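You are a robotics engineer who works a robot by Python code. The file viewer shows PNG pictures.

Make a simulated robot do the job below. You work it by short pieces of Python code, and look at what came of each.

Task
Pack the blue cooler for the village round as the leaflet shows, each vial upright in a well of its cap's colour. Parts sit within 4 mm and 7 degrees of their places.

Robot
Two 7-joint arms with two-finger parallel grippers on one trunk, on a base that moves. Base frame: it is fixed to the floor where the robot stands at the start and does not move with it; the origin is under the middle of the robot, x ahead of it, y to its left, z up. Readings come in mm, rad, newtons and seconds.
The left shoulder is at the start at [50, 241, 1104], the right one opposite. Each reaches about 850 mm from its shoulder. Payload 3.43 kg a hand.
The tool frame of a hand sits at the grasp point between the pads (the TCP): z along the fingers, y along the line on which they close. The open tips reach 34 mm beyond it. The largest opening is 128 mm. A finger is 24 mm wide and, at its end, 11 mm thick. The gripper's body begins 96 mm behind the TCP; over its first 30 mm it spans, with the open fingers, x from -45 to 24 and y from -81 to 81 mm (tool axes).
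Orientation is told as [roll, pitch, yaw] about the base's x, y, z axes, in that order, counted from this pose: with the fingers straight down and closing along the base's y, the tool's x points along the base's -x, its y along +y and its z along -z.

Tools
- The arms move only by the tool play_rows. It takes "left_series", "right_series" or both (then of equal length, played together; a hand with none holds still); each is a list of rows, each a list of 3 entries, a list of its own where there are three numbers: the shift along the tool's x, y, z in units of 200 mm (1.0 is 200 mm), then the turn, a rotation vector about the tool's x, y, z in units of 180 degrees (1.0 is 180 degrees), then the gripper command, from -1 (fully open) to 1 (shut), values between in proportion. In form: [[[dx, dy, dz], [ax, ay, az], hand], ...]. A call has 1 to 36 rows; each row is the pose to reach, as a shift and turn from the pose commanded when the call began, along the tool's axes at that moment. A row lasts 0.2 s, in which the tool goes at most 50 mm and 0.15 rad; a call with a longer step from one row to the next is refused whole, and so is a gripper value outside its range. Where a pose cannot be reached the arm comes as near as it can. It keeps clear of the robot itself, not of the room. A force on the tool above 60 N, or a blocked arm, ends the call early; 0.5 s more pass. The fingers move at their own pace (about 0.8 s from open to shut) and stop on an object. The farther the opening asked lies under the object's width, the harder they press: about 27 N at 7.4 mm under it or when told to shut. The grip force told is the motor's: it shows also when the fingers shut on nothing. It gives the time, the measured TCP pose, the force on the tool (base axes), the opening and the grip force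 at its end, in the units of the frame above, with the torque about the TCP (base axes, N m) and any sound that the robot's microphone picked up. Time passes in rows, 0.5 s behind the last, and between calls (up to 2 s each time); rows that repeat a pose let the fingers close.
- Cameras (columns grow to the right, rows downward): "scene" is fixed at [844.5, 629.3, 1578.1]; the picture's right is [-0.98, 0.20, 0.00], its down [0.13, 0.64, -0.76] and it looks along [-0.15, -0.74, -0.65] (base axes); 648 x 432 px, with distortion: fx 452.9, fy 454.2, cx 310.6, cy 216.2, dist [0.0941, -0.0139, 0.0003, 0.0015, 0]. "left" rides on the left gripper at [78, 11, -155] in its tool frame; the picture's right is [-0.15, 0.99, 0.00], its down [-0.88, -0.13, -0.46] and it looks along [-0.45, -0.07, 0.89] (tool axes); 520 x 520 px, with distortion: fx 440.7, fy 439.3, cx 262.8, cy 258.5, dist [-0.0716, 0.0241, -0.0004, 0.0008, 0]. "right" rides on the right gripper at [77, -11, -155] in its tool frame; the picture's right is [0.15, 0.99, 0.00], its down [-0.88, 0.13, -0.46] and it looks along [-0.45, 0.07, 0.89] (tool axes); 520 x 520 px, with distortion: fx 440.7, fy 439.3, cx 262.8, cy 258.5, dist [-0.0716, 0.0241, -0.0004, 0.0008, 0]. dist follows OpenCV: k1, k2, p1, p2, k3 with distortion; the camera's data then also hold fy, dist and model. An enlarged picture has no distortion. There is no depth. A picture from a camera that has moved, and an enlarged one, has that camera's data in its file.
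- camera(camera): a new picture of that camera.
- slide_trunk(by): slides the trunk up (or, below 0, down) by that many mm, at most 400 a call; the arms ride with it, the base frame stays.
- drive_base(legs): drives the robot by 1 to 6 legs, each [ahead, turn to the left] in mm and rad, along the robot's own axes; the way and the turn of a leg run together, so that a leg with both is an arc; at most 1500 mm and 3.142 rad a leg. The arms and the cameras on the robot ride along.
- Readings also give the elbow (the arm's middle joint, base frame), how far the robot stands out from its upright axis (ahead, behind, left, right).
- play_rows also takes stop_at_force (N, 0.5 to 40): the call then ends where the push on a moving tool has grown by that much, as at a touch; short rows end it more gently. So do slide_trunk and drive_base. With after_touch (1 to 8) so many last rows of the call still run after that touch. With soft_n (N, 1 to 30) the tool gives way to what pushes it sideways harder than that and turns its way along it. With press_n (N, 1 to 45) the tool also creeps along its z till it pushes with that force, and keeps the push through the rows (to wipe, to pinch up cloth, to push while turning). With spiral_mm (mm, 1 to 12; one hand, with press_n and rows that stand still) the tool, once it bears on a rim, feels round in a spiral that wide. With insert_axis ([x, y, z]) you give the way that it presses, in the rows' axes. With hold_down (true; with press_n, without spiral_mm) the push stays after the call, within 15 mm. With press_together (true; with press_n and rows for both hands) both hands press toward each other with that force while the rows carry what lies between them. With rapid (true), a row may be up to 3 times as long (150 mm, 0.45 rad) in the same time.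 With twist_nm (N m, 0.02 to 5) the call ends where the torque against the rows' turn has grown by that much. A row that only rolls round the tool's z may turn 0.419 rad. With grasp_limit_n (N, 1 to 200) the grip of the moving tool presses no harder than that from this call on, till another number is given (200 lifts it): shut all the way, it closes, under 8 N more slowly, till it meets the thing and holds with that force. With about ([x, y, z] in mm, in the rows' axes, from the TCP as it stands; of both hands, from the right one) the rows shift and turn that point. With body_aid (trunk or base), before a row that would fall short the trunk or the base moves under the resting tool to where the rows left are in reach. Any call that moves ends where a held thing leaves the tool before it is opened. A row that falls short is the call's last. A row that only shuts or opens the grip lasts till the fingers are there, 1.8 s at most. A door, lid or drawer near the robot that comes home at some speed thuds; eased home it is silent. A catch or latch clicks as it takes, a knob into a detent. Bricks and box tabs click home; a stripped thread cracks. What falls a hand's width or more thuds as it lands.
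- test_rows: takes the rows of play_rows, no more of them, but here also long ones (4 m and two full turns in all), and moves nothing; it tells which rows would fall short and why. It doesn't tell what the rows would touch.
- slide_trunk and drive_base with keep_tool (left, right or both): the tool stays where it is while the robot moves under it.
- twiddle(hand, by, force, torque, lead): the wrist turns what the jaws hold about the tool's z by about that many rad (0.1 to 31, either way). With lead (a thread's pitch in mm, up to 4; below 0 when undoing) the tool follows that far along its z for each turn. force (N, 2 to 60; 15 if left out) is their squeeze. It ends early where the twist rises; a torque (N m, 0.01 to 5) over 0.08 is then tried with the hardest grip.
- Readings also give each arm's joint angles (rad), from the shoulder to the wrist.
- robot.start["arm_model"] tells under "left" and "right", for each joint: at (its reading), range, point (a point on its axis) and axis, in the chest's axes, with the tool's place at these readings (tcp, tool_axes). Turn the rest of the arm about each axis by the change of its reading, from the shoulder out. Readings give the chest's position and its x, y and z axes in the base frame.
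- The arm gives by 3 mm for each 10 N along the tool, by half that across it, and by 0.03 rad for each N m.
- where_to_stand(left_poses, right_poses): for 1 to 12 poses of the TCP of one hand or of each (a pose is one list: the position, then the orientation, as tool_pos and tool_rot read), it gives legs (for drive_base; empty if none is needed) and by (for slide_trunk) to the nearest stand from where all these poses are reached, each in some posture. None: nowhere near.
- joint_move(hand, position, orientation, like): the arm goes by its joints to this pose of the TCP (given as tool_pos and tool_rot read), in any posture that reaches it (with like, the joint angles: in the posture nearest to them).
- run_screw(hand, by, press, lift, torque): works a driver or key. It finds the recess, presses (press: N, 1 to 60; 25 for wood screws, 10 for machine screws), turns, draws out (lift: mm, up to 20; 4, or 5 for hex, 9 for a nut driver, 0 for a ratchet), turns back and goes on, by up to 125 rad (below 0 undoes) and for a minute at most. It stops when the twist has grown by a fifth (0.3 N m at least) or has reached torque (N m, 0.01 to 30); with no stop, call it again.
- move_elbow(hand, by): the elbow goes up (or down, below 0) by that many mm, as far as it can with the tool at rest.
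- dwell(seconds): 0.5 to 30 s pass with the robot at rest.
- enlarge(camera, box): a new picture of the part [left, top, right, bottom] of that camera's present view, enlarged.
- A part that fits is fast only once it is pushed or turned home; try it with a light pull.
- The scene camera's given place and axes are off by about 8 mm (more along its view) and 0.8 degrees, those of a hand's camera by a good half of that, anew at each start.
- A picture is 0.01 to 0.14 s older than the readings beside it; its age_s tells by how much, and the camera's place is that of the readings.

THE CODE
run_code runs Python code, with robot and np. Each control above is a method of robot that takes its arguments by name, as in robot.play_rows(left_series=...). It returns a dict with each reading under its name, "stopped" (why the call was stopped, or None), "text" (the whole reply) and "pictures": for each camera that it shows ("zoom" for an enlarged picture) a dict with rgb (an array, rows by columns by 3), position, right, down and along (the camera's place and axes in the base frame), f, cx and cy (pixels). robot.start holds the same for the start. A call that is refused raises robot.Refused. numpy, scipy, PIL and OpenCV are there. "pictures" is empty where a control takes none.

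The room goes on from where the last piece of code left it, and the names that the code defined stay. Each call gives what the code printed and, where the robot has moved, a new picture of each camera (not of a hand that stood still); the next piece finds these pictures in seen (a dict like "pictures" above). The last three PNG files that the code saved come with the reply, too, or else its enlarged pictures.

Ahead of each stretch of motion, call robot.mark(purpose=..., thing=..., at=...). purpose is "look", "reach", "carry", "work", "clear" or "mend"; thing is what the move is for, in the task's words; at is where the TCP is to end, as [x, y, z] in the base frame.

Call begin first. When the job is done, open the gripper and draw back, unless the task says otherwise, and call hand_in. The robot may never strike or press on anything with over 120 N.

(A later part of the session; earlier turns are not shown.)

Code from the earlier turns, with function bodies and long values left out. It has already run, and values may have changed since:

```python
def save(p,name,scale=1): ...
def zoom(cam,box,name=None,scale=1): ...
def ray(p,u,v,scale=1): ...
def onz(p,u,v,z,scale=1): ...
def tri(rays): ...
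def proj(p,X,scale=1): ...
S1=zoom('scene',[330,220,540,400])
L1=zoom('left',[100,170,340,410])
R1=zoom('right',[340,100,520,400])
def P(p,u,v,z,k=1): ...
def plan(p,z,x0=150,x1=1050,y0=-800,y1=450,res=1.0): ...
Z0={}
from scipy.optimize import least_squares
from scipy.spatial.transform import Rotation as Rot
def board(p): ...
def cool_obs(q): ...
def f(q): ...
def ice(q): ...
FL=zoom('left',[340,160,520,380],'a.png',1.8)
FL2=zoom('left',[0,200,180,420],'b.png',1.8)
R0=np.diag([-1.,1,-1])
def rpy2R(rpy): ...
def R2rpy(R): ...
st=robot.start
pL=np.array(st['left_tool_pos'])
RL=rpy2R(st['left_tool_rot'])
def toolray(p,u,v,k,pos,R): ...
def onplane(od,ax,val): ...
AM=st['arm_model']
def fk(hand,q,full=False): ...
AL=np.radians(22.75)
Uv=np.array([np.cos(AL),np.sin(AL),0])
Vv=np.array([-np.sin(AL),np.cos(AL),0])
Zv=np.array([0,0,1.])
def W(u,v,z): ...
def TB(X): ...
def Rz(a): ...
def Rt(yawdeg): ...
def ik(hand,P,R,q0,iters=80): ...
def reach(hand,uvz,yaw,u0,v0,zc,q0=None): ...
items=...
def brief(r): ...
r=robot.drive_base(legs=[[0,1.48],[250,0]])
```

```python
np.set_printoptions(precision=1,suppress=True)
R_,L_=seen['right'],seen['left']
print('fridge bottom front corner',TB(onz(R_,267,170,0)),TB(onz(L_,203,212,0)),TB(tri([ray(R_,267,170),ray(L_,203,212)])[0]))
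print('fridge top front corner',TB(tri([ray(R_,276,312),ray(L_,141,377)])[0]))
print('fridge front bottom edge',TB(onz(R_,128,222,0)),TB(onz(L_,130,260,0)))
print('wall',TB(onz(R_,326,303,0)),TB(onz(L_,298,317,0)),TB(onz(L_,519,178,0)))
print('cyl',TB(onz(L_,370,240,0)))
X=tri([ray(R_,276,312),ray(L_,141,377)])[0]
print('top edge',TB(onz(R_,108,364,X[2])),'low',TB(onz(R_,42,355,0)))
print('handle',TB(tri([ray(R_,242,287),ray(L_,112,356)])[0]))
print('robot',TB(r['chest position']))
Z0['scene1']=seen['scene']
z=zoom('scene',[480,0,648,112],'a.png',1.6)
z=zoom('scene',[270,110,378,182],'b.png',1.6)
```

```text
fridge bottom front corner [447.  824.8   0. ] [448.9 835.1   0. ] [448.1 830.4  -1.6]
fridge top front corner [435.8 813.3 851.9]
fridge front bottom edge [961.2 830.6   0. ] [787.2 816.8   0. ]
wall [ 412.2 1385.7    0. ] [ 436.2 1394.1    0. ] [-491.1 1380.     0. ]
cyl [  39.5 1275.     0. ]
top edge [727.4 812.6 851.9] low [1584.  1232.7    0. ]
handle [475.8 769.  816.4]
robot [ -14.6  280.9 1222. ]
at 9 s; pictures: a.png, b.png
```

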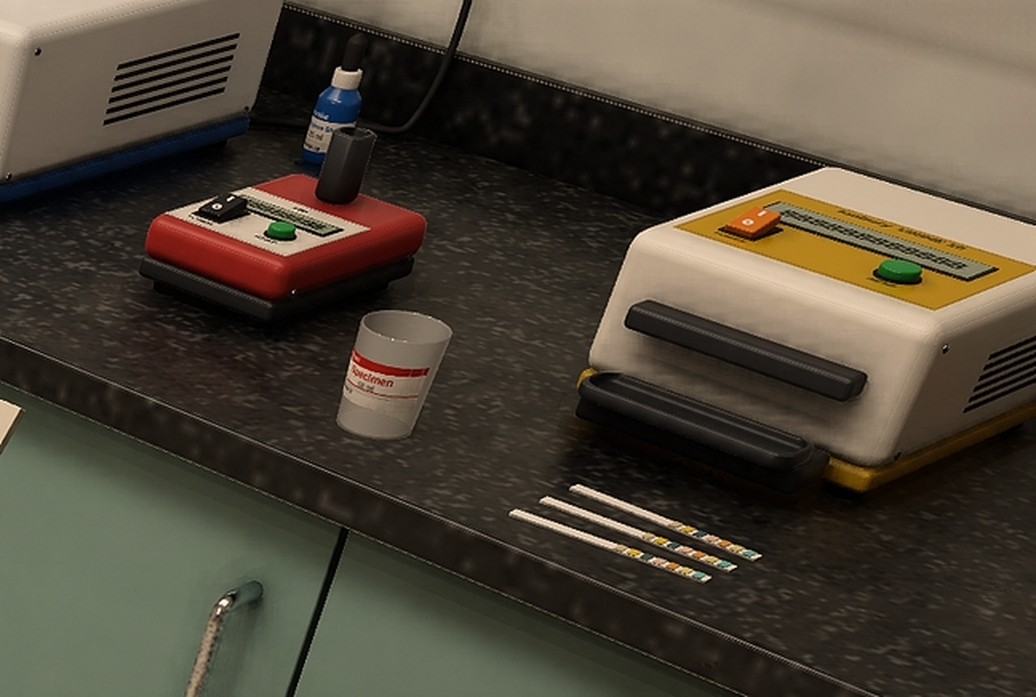

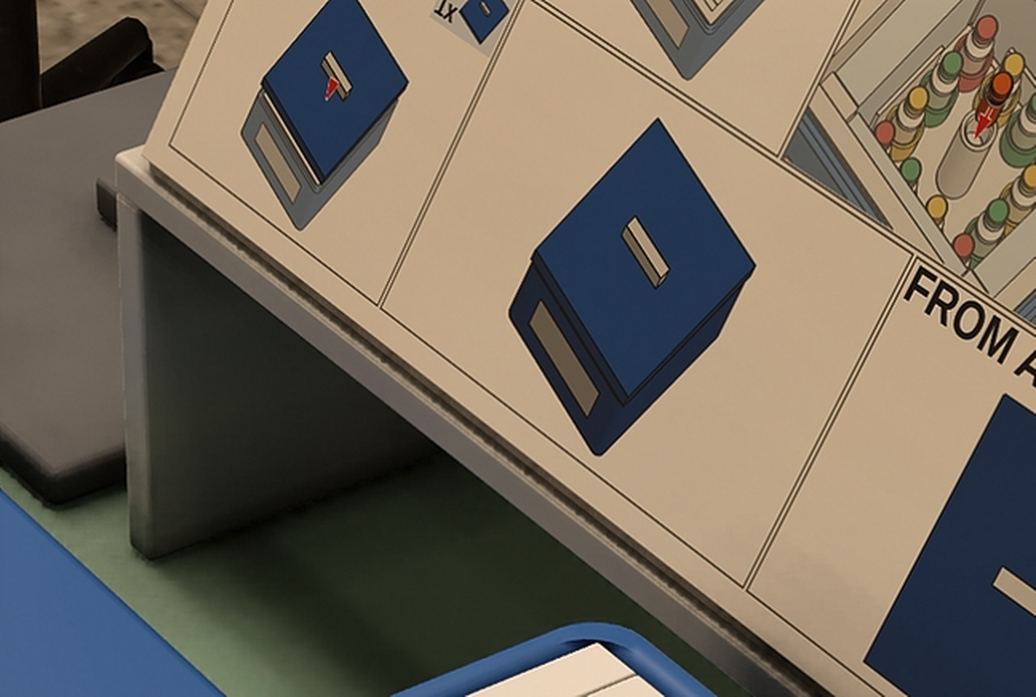

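```python
z=zoom('right',[120,270,360,410],'a.png',1.8)
z=zoom('left',[40,300,220,420],'b.png',1.8)
z=zoom('scene',[540,280,648,432],'c.png',1.6)
```

```text
at 9 s; pictures: a.png, b.png, c.png
```

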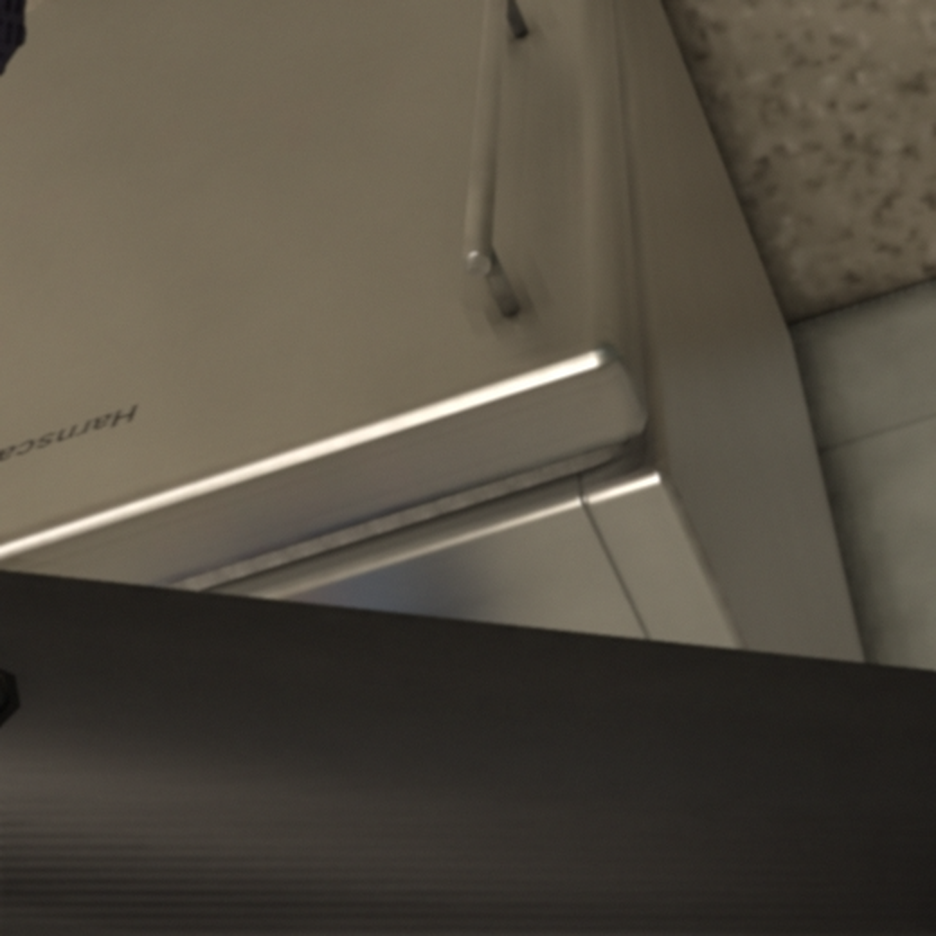

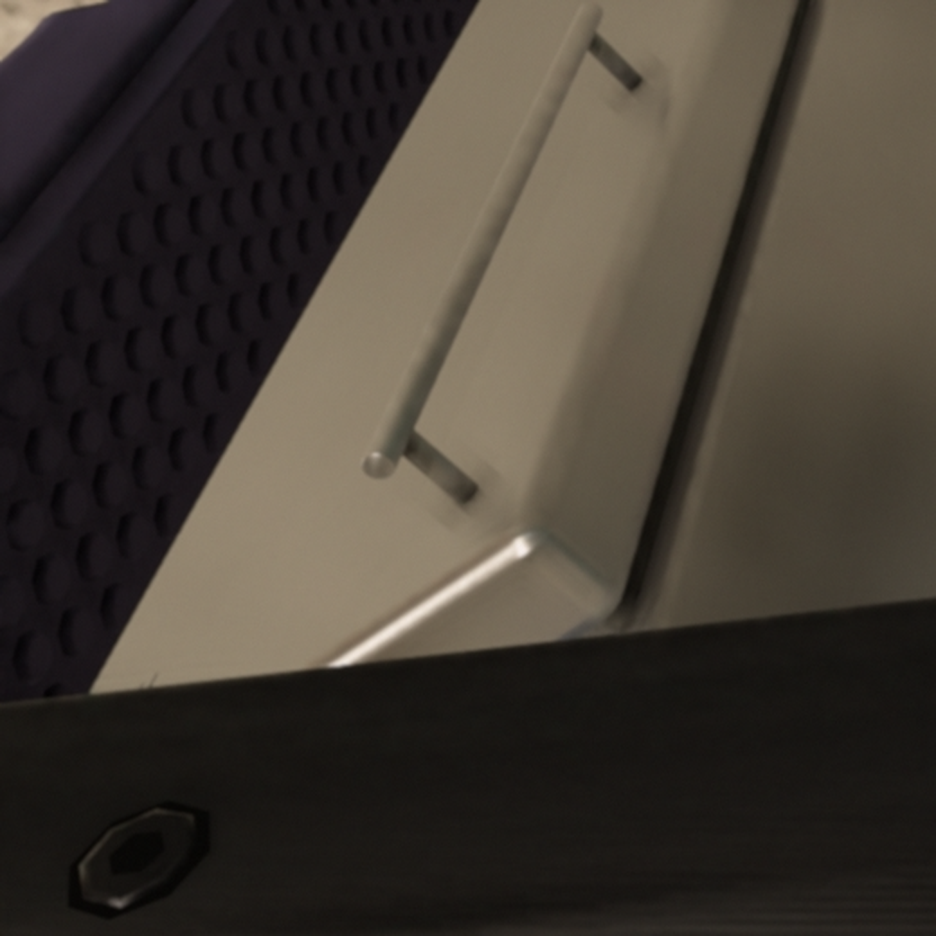

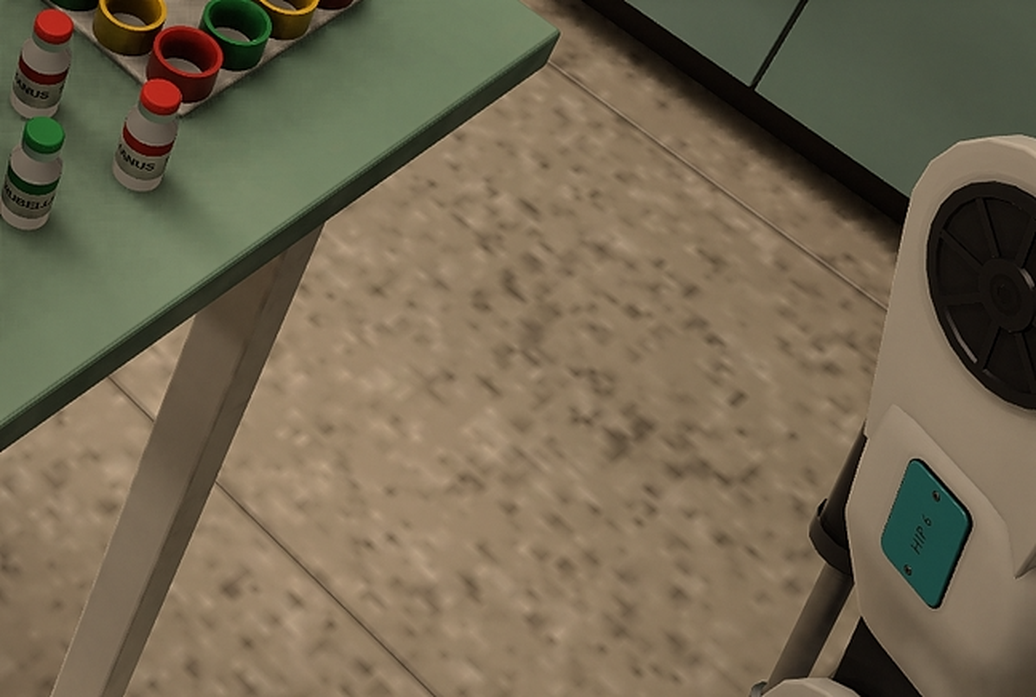

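```python
r=robot.drive_base(legs=[[206,-1.07],[520,0]]);print(r['text']);print(TB(r['chest position']),np.degrees(r['robot x, y, heading'][2]-AL))
```

```text
time: 15.7
left_tool_pos: [671.5, 843.2, 1278.4]
left_tool_rot: [-0.003, 0.0, 0.401]
left_contact_force: [-0.3, -0.2, 0.0]
left_moment: [-0.01, 0.01, -0.01]
left_grip_width: 127.6
left_grasp_force: 0.0
left_joint angles: [2.138, 0.599, -1.154, 1.923, -0.799, 2.012, -1.529]
left_elbow: [566.2, 1087.5, 1373.8]
right_tool_pos: [910.9, 576.3, 1252.5]
right_tool_rot: [0.002, 0.002, 0.4]
right_contact_force: [0.2, 0.6, -0.9]
right_moment: [0.0, -0.03, -0.01]
right_grip_width: 128.2
right_grasp_force: 0.1
right_joint angles: [2.121, 0.742, -1.419, 1.696, -1.058, 2.011, -2.035]
right_elbow: [875.6, 307.8, 1350.6]
trunk travel left (down, up): [-394.0, 7.0]
robot x, y, heading: [470.7, 611.2, 0.399]
stands out: [436.0, 280.0, 468.0, 502.0]
chest position: [471.8, 612.6, 1222.4]
chest axes: [[0.9211, 0.3894, 0.0001], [-0.3894, 0.9211, 0.0], [-0.0001, 0.0, 1.0]]
[ 672.   382.5 1222.4] 0.11101602571984778
at 16 s; pictures: scene, right, left
```

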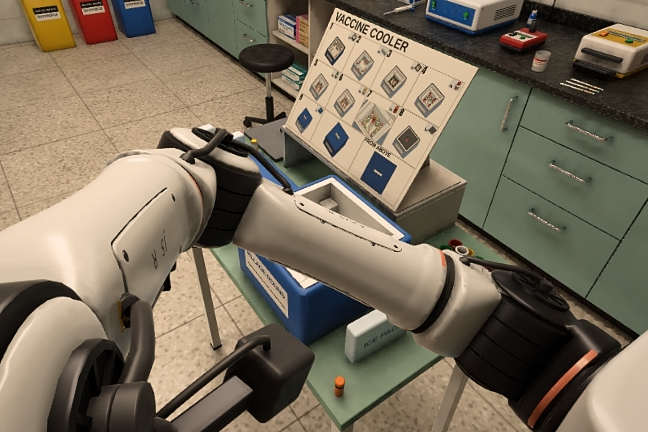

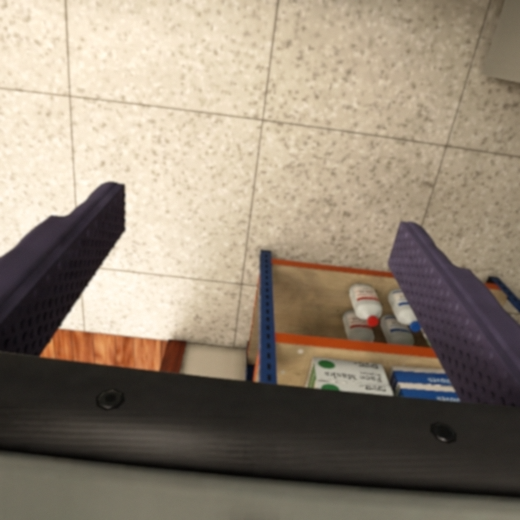

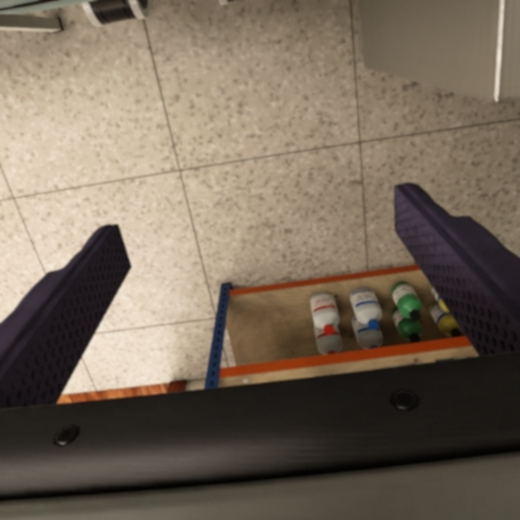

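```python
R_,L_=seen['right'],seen['left']
print('post foot',TB(tri([ray(R_,266,252),ray(L_,226,284)])[0]),TB(onz(R_,266,252,0)),TB(onz(L_,226,284,0)))
print('beam2',TB(tri([ray(R_,276,338),ray(L_,220,373)])[0]))
print('wall',TB(onz(R_,215,346,0)),TB(onz(R_,60,330,0)),TB(onz(L_,187,381,0)))
print('fridge corner',TB(onz(L_,364,66,0)))
print('wheel',TB(onz(L_,115,22,100)),TB(onz(L_,88,10,100)),TB(onz(L_,145,5,100)))
```

```text
post foot [1646.3  279.9   52.2] [1665.7  282.5    0. ] [1682.   271.6    0. ]
beam2 [1646.1  300.2  529.3]
wall [2111.3  143.7    0. ] [2127.6 -475.9    0. ] [2135.8   16.3    0. ]
fridge corner [989.9 820.6   0. ]
wheel [769.5 137.5 100. ] [729.   72.9 100. ] [742.4 228.9 100. ]
at 16 s; pictures: none, as the robot has not moved
```

```python
r=robot.drive_base(legs=[[50,0],[597,-1.571],[310,0],[60,-1.573]]);print(r['text']);print(TB(r['chest position']),np.degrees(r['robot x, y, heading'][2]-AL))
```

```text
time: 26.2
left_tool_pos: [919.7, -134.3, 1278.4]
left_tool_rot: [0.001, 0.002, -2.728]
left_contact_force: [0.0, 0.0, -0.1]
left_moment: [0.02, 0.01, 0.0]
left_grip_width: 127.6
left_grasp_force: 0.1
left_joint angles: [2.136, 0.599, -1.152, 1.922, -0.799, 2.014, -1.531]
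left_elbow: [1027.8, -371.0, 1371.5]
right_tool_pos: [675.4, 131.9, 1252.4]
right_tool_rot: [0.002, 0.001, -2.732]
right_contact_force: [-0.3, 0.1, -0.4]
right_moment: [0.02, 0.0, 0.02]
right_grip_width: 128.2
right_grasp_force: 0.1
right_joint angles: [2.119, 0.742, -1.415, 1.696, -1.058, 2.012, -2.035]
right_elbow: [709.7, 395.8, 1351.2]
trunk travel left (down, up): [-394.0, 7.0]
robot x, y, heading: [1118.5, 101.5, -2.724]
stands out: [436.0, 280.0, 468.0, 502.0]
chest position: [1115.9, 98.8, 1222.8]
chest axes: [[-0.9166, -0.3997, 0.0], [0.3997, -0.9166, 0.0001], [0.0, 0.0001, 1.0]]
cut short: leg 2
[1067.3 -340.4 1222.8] -178.82370339363626
at 26 s; pictures: scene, right, left
```

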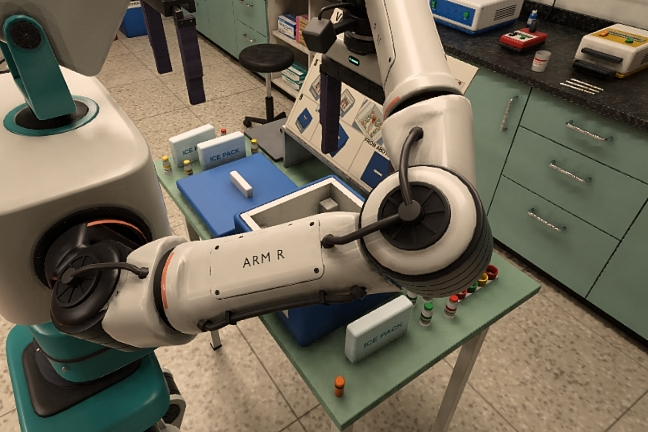

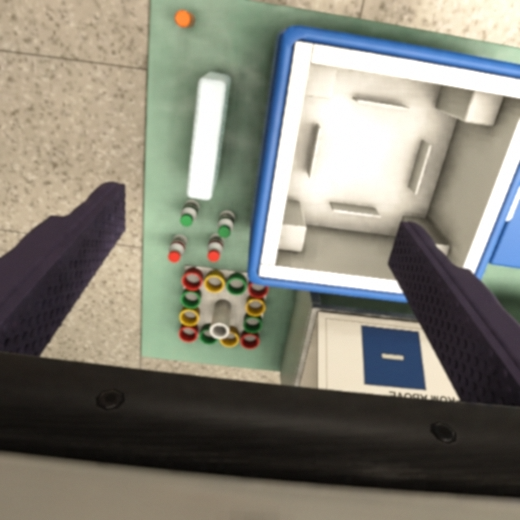

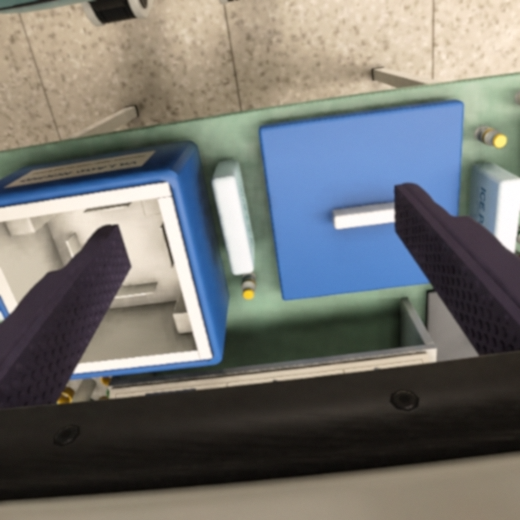

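```python
print(r['stopped'])
A={}
A['r']=r;A['R']=seen['right'];A['L']=seen['left']
A['R1']=zoom('right',[240,20,520,300],'a.png',2)
A['L1']=zoom('left',[130,120,330,320],'b.png',2)
A['L2']=zoom('left',[340,70,520,370],'c.png',2)
```

```text
None
at 26 s; pictures: a.png, b.png, c.png
```

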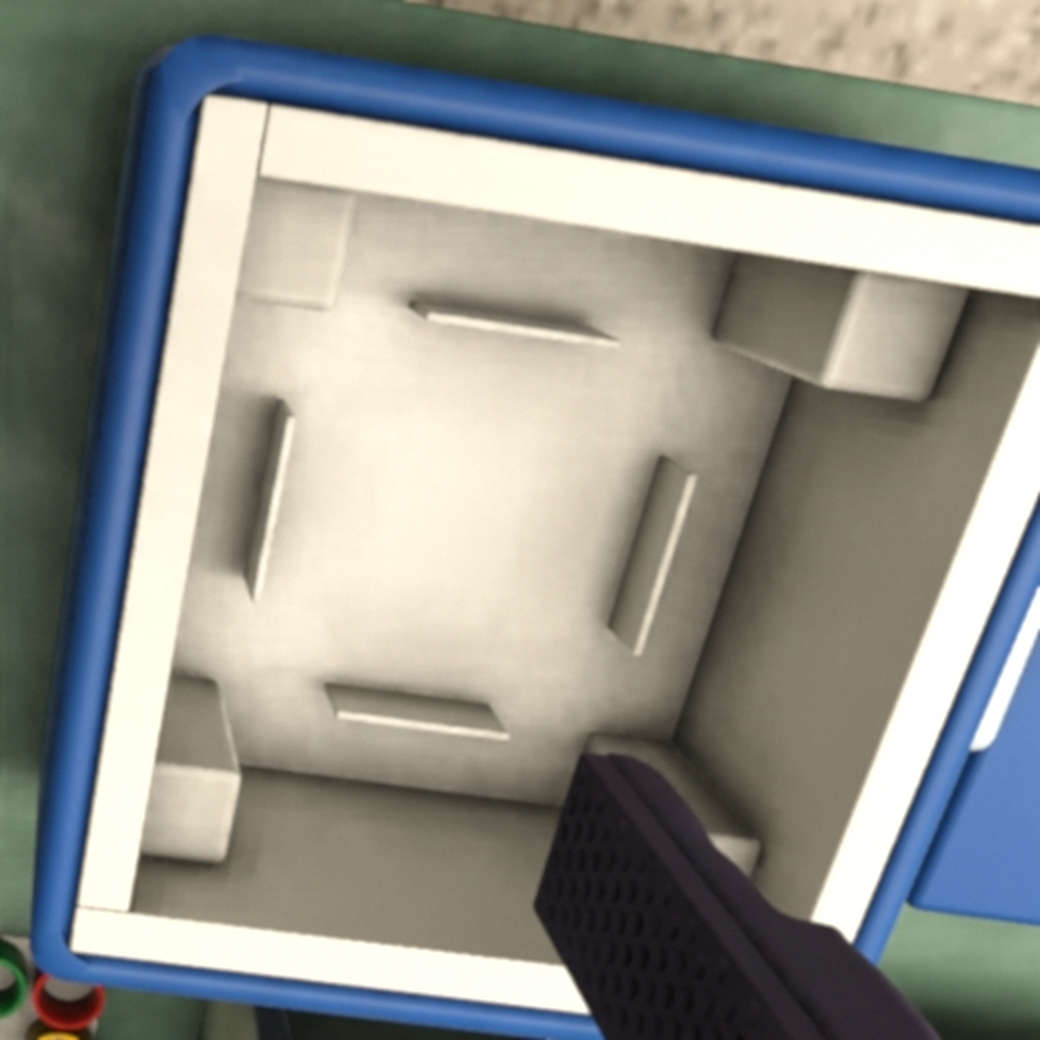

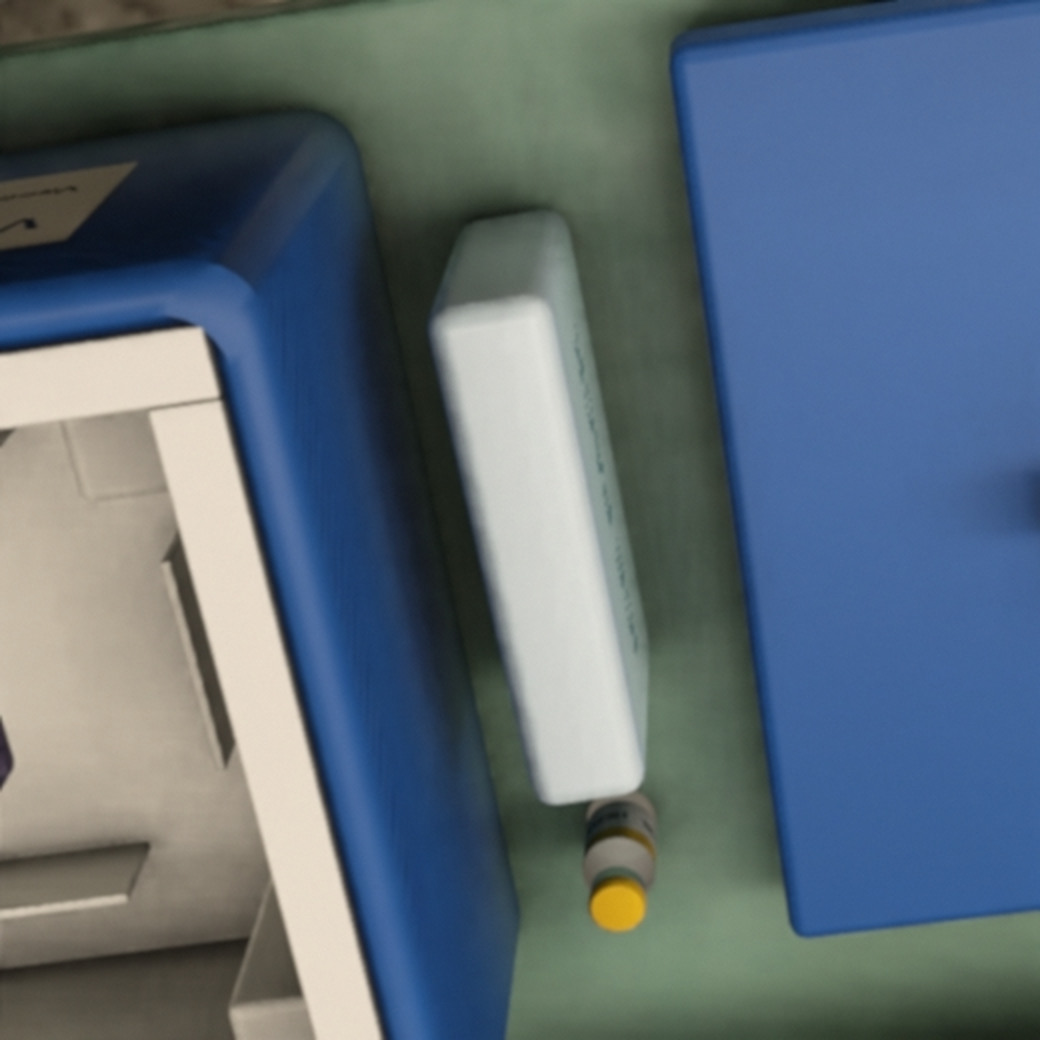

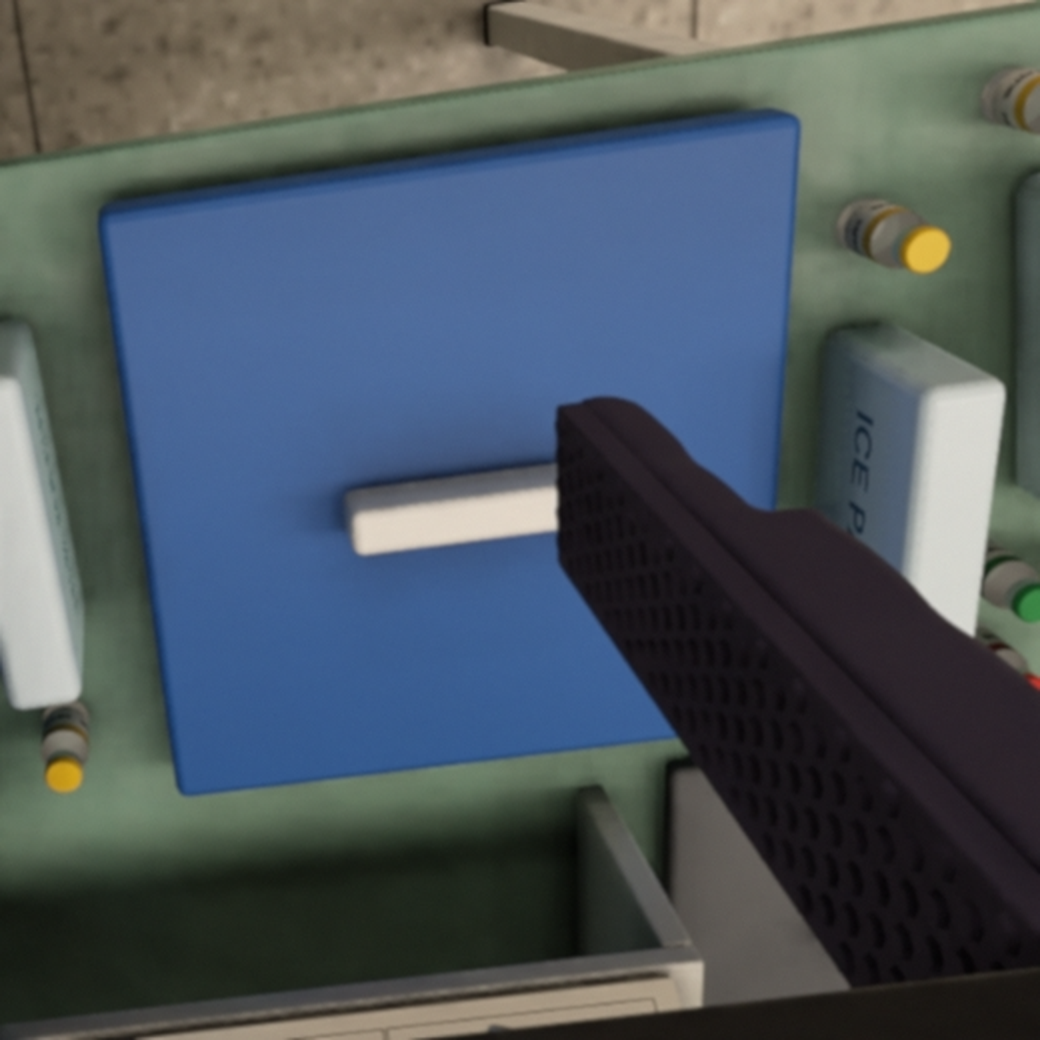

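```python
A['R2']=zoom('right',[140,180,310,350],'a.png',2)
A['R3']=zoom('right',[120,0,320,200],'b.png',2)
A['L3']=zoom('left',[0,140,240,380],'c.png',2)
```

```text
at 26 s; pictures: a.png, b.png, c.png
```

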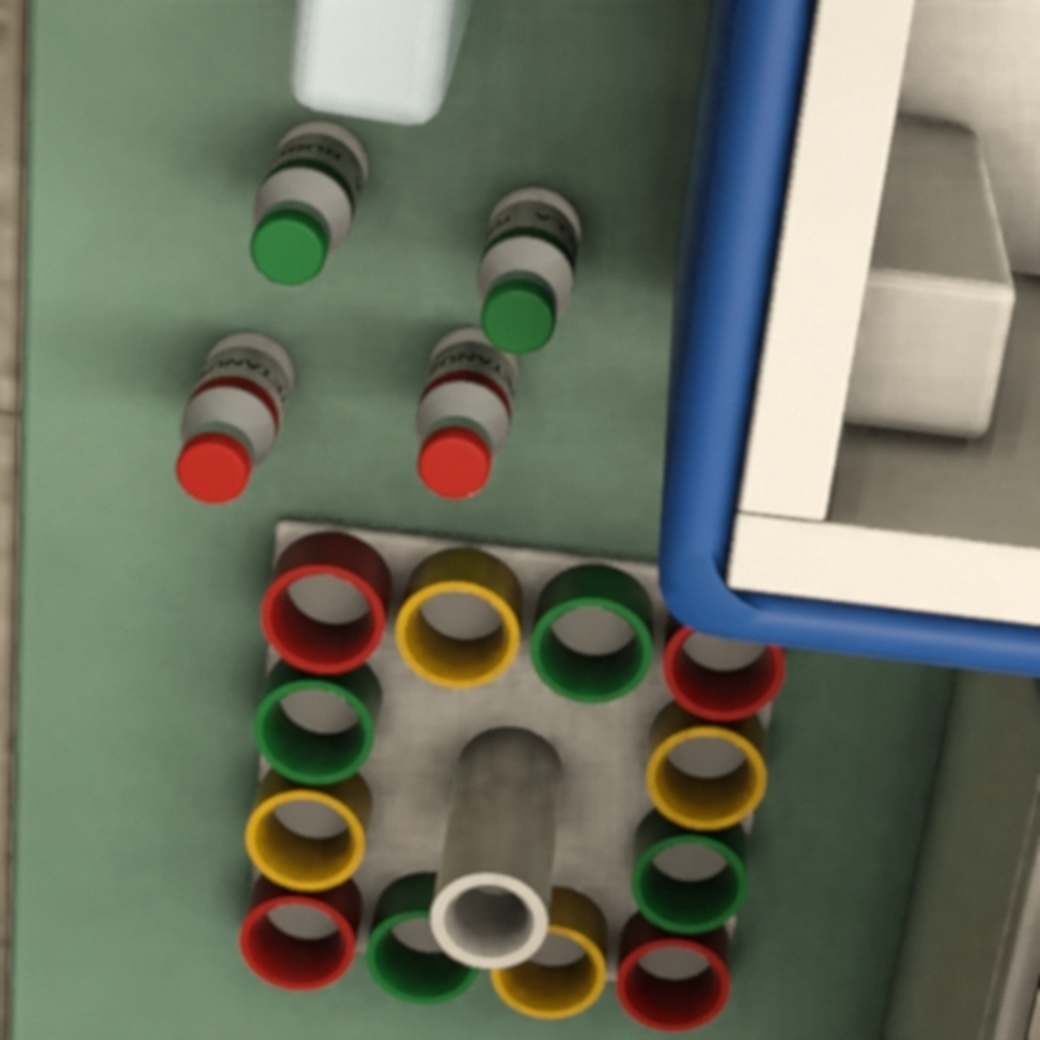

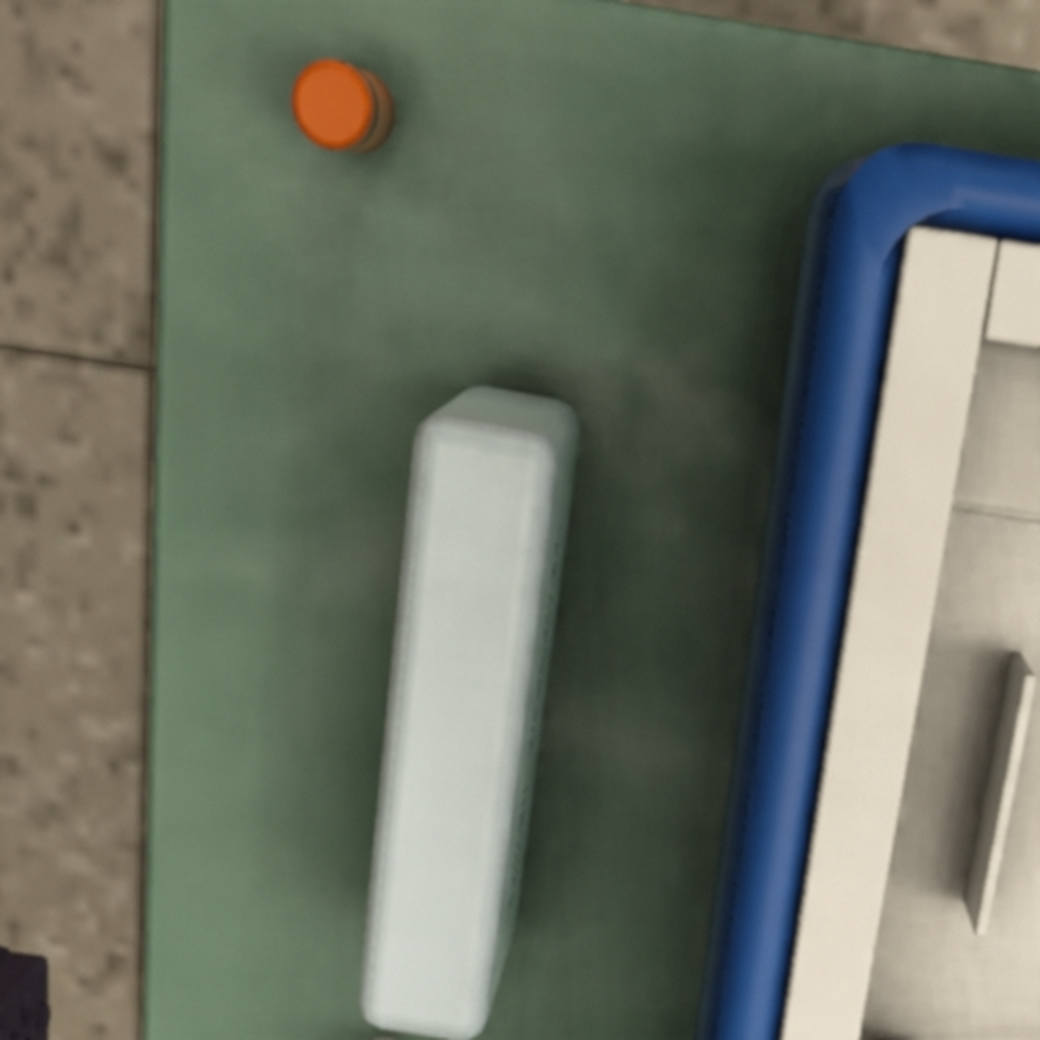

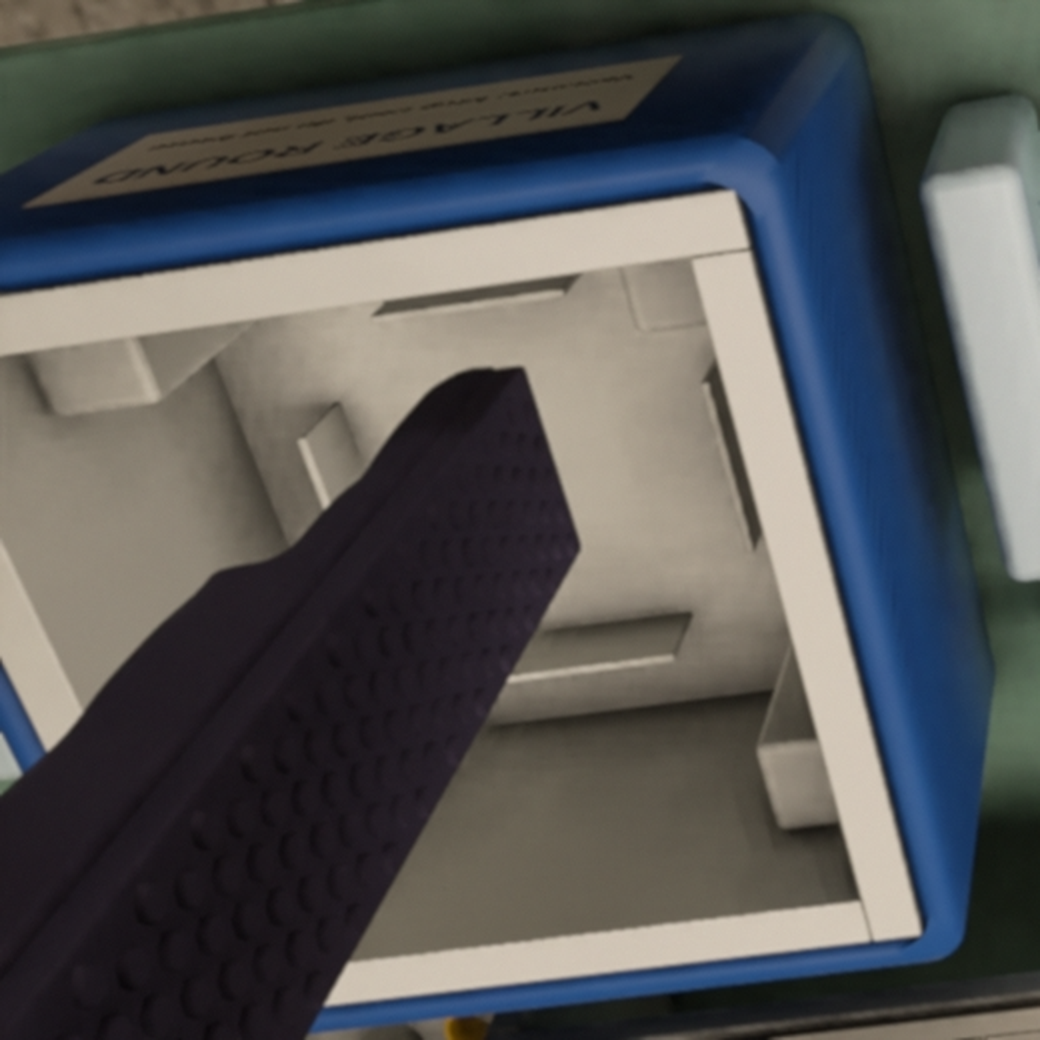

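```python
OBS=[]  # (pic, cam, poseid, u,v,scale, key)
def add(pic,cam,pid,k,d):
    for key,(u,v) in d.items(): OBS.append((pic,cam,pid,u,v,k,key))
# keys: ('c',expr) cooler, ('w',i,j) wells, ('tube',), ('p',name) free point, ('v',name) vial top, ('f',sx,sy) finger corner
C=lambda e:('c',e)
add(Z0['cool_back'],'scene','s',1.6,{C('-Wo,-Wo,zr'):(502,118),C('-Wi,-Wi,zr'):(491,172),C('-Wo,-Wi,zr'):(539,151)})
add(Z0['cool_left'],'scene','s',1.6,{C('Wo,-Wo,zr'):(139,242),C('Wi,-Wi,zr'):(240,253),C('Wi,-Wo,zr'):(202,216)})
add(Z0['cool_front'],'scene','s',1.6,{C('Wo,Wo,zr'):(424,468),C('Wi,Wi,zr'):(442,381),C('Wo,Wi,zr'):(375,418)})
add(Z0['cool_right'],'scene','s',1.6,{C('-Wo,Wo,zr'):(721,253),C('-Wi,Wi,zr'):(613,238),C('-Wi,Wo,zr'):(666,283)})
add(Z0['in1'],'scene','s',1.6,{C('-p,-Wi,zp'):(470,121),C('-Wi,-p,zp'):(657,145),C('-p,-p,zp'):(551,192),C('-p,-Wi,zf'):(464,401),C('-p,-p,zf'):(541,475),C('-Wi,-p,zf'):(641,423),
  C('L,-ri,zf'):(199,652),C('-L,-ri,zf'):(417,546),C('L,-ri-rt/2,zb'):(192,556),C('-L,-ri-rt/2,zb'):(414,453),C('-ri,-L,zf'):(620,576),C('-ri-rt/2,-L,zb'):(628,481)})
add(A['R1'],'right','RA',2,{C('Wo,Wo,zr'):(204,95),C('Wi,Wi,zr'):(260,176),C('-Wo,Wo,zr'):(70,951),C('-Wi,Wi,zr'):(130,910),C('Wo,Wi,zr'):(269,104),C('-Wi,Wo,zr'):(77,906),
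  C('p,p,zp'):(332,309),C('p,-p,zp'):(822,388),C('-p,p,zp'):(241,768),C('p,-Wi,zp'):(930,402),C('-Wi,p,zp'):(224,864),C('p,-p,zf'):(713,338),C('-p,p,zf'):(217,678),C('-p,-Wi,zf'):(675,738),
  C('ri+rt/2,L,zb'):(427,315),C('ri+rt/2,-L,zb'):(619,344),C('L,ri+rt/2,zb'):(290,417),C('-L,ri+rt/2,zb'):(255,599),C('L,-ri-rt/2,zb'):(693,475),C('-L,-ri-rt/2,zb'):(636,654),C('-ri-rt/2,L,zb'):(338,714),C('-ri-rt/2,-L,zb'):(508,737),
  C('L,-ri,zf'):(661,456),C('-L,-ri,zf'):(610,626),C('-ri,L,zf'):(325,684),C('-ri,-L,zf'):(489,703)})
add(A['L3'],'left','LA',2,{C('Wo,-Wo,zr'):(736,189),C('Wi,-Wi,zr'):(692,259),C('-Wo,-Wo,zr'):(921,935),C('-Wi,-Wi,zr'):(861,901),C('Wi,-Wo,zr'):(751,249),C('-Wo,-Wi,zr'):(873,941),
  C('p,-p,zp'):(640,331),C('p,p,zp'):(161,400),C('-p,-p,zp'):(756,744),C('-Wi,-p,zp'):(781,830),C('ri+rt/2,L,zb'):(375,317),C('ri+rt/2,-L,zb'):(565,291),C('L,ri+rt/2,zb'):(301,439),C('L,-ri-rt/2,zb'):(706,385),C('-L,-ri-rt/2,zb'):(754,548),C('-ri-rt/2,-L,zb'):(674,657),C('-ri,-L,zf'):(692,613)})
w=lambda i,j:('w',i,j);TU=('tube',);V=lambda n:('v',n)
add(A['R2'],'right','RA',2,{w(3,3):(323,618),w(3,1):(458,634),w(3,-1):(591,649),w(3,-3):(724,666),w(1,3):(314,730),w(-1,3):(305,839),w(-3,3):(297,942),w(1,-3):(706,777),w(-1,-3):(690,884),w(-3,-3):(673,986),TU:(490,920),V('r1'):(213,469),V('r2'):(454,464),V('g1'):(289,248),V('g2'):(518,318)})
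add(Z0['rack'],'scene','s',1.6,{w(3,3):(622,515),w(3,1):(509,424),w(3,-1):(401,334),w(3,-3):(296,248),w(1,-3):(396,192),w(-1,-3):(492,138),w(1,3):(723,453),w(-1,3):(820,388),w(-3,3):(916,331),w(-3,1):(801,246),TU:(648,146),V('r1'):(566,599),V('r2'):(347,456),V('g2'):(186,501)})
add(Z0['ice'],'scene','s',1.6,{V('g1'):(993,149)})
add(L1,'left','L0',1.8,{w(-3,3):(386,167),w(-1,3):(450,255),w(1,3):(511,338),w(3,3):(568,418),w(3,1):(482,466),w(3,-1):(398,513),w(3,-3):(316,558),w(1,-3):(254,485),w(-1,-3):(191,408),w(-3,-1):(206,276),w(-3,1):(295,222),TU:(323,451),V('r1'):(726,562),V('r2'):(594,658),V('g1'):(779,703),V('g2'):(629,750),V('g3'):(400,739)})
add(R1,'right','R0',1.8,{w(-3,-3):(666,181),w(-3,-1):(768,153),w(-3,1):(871,126),w(-1,-3):(673,273),w(1,-3):(680,361),w(3,-3):(686,442),w(3,-1):(779,419),w(3,1):(877,396),TU:(897,328),V('g2'):(902,676)})
add(Z0['cool_right'],'scene','s',1.6,{V('g3'):(757,487)})
add(Z0['far'],'scene','s',1.6,{V('y2'):(348,499),V('y1'):(143,461),V('r3'):(702,193)})
add(Z0['far2'],'scene','s',1.6,{V('y3'):(514,296)})
add(A['L2'],'left','LA',2,{V('y2'):(927,249),V('g4'):(1030,603)})
add(A['L1'],'left','LA',2,{V('y4'):(618,905)})
add(A['R3'],'right','RA',2,{('p','log'):(333,104)});add(S1,'scene','s',1.6,{('p','log'):(152,622)})
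F=lambda a,b:('f',a,b)
add(FL,'left','L0',1.8,{F(1,1):(343,113),F(-1,1):(344,303)});add(FL2,'left','L0',1.8,{F(1,-1):(537,105),F(-1,-1):(593,282)})
add(A['R1'],'right','RA',2,{F(1,1):(582,754),F(-1,1):(534,903)})
POSE={'L0':(np.array(st['left_tool_pos']),rpy2R(st['left_tool_rot'])),'R0':(np.array(st['right_tool_pos']),rpy2R(st['right_tool_rot'])),
 'LA':(np.array(r['left_tool_pos']),rpy2R(r['left_tool_rot'])),'RA':(np.array(r['right_tool_pos']),rpy2R(r['right_tool_rot']))}
A['R4']=zoom('right',[20,160,160,300],'a.png',1.6)
for pid,pic,h in [('L0',L1,'left'),('LA',A['L1'],'left'),('R0',R1,'right'),('RA',A['R1'],'right')]:
    p,R=POSE[pid];np.set_printoptions(precision=4);print(pid,R.T@(pic['position']-p),R.T@pic['right'],R.T@pic['along'])
np.set_printoptions(precision=1)
```

```text
L0 [  77.3108   10.8893 -155.3678] [-0.1445  0.9895 -0.0008] [-0.4519 -0.0652  0.8897]
LA [  77.1801   10.6326 -154.7354] [-0.1482  0.9889  0.0028] [-0.4524 -0.0703  0.8891]
R0 [  77.3913  -10.8409 -156.6675] [0.1481 0.989  0.0007] [-0.4517  0.067   0.8896]
RA [  77.9149  -10.2979 -156.9431] [0.1478 0.989  0.0018] [-0.4501  0.0657  0.8906]
at 26 s; pictures: a.png
```

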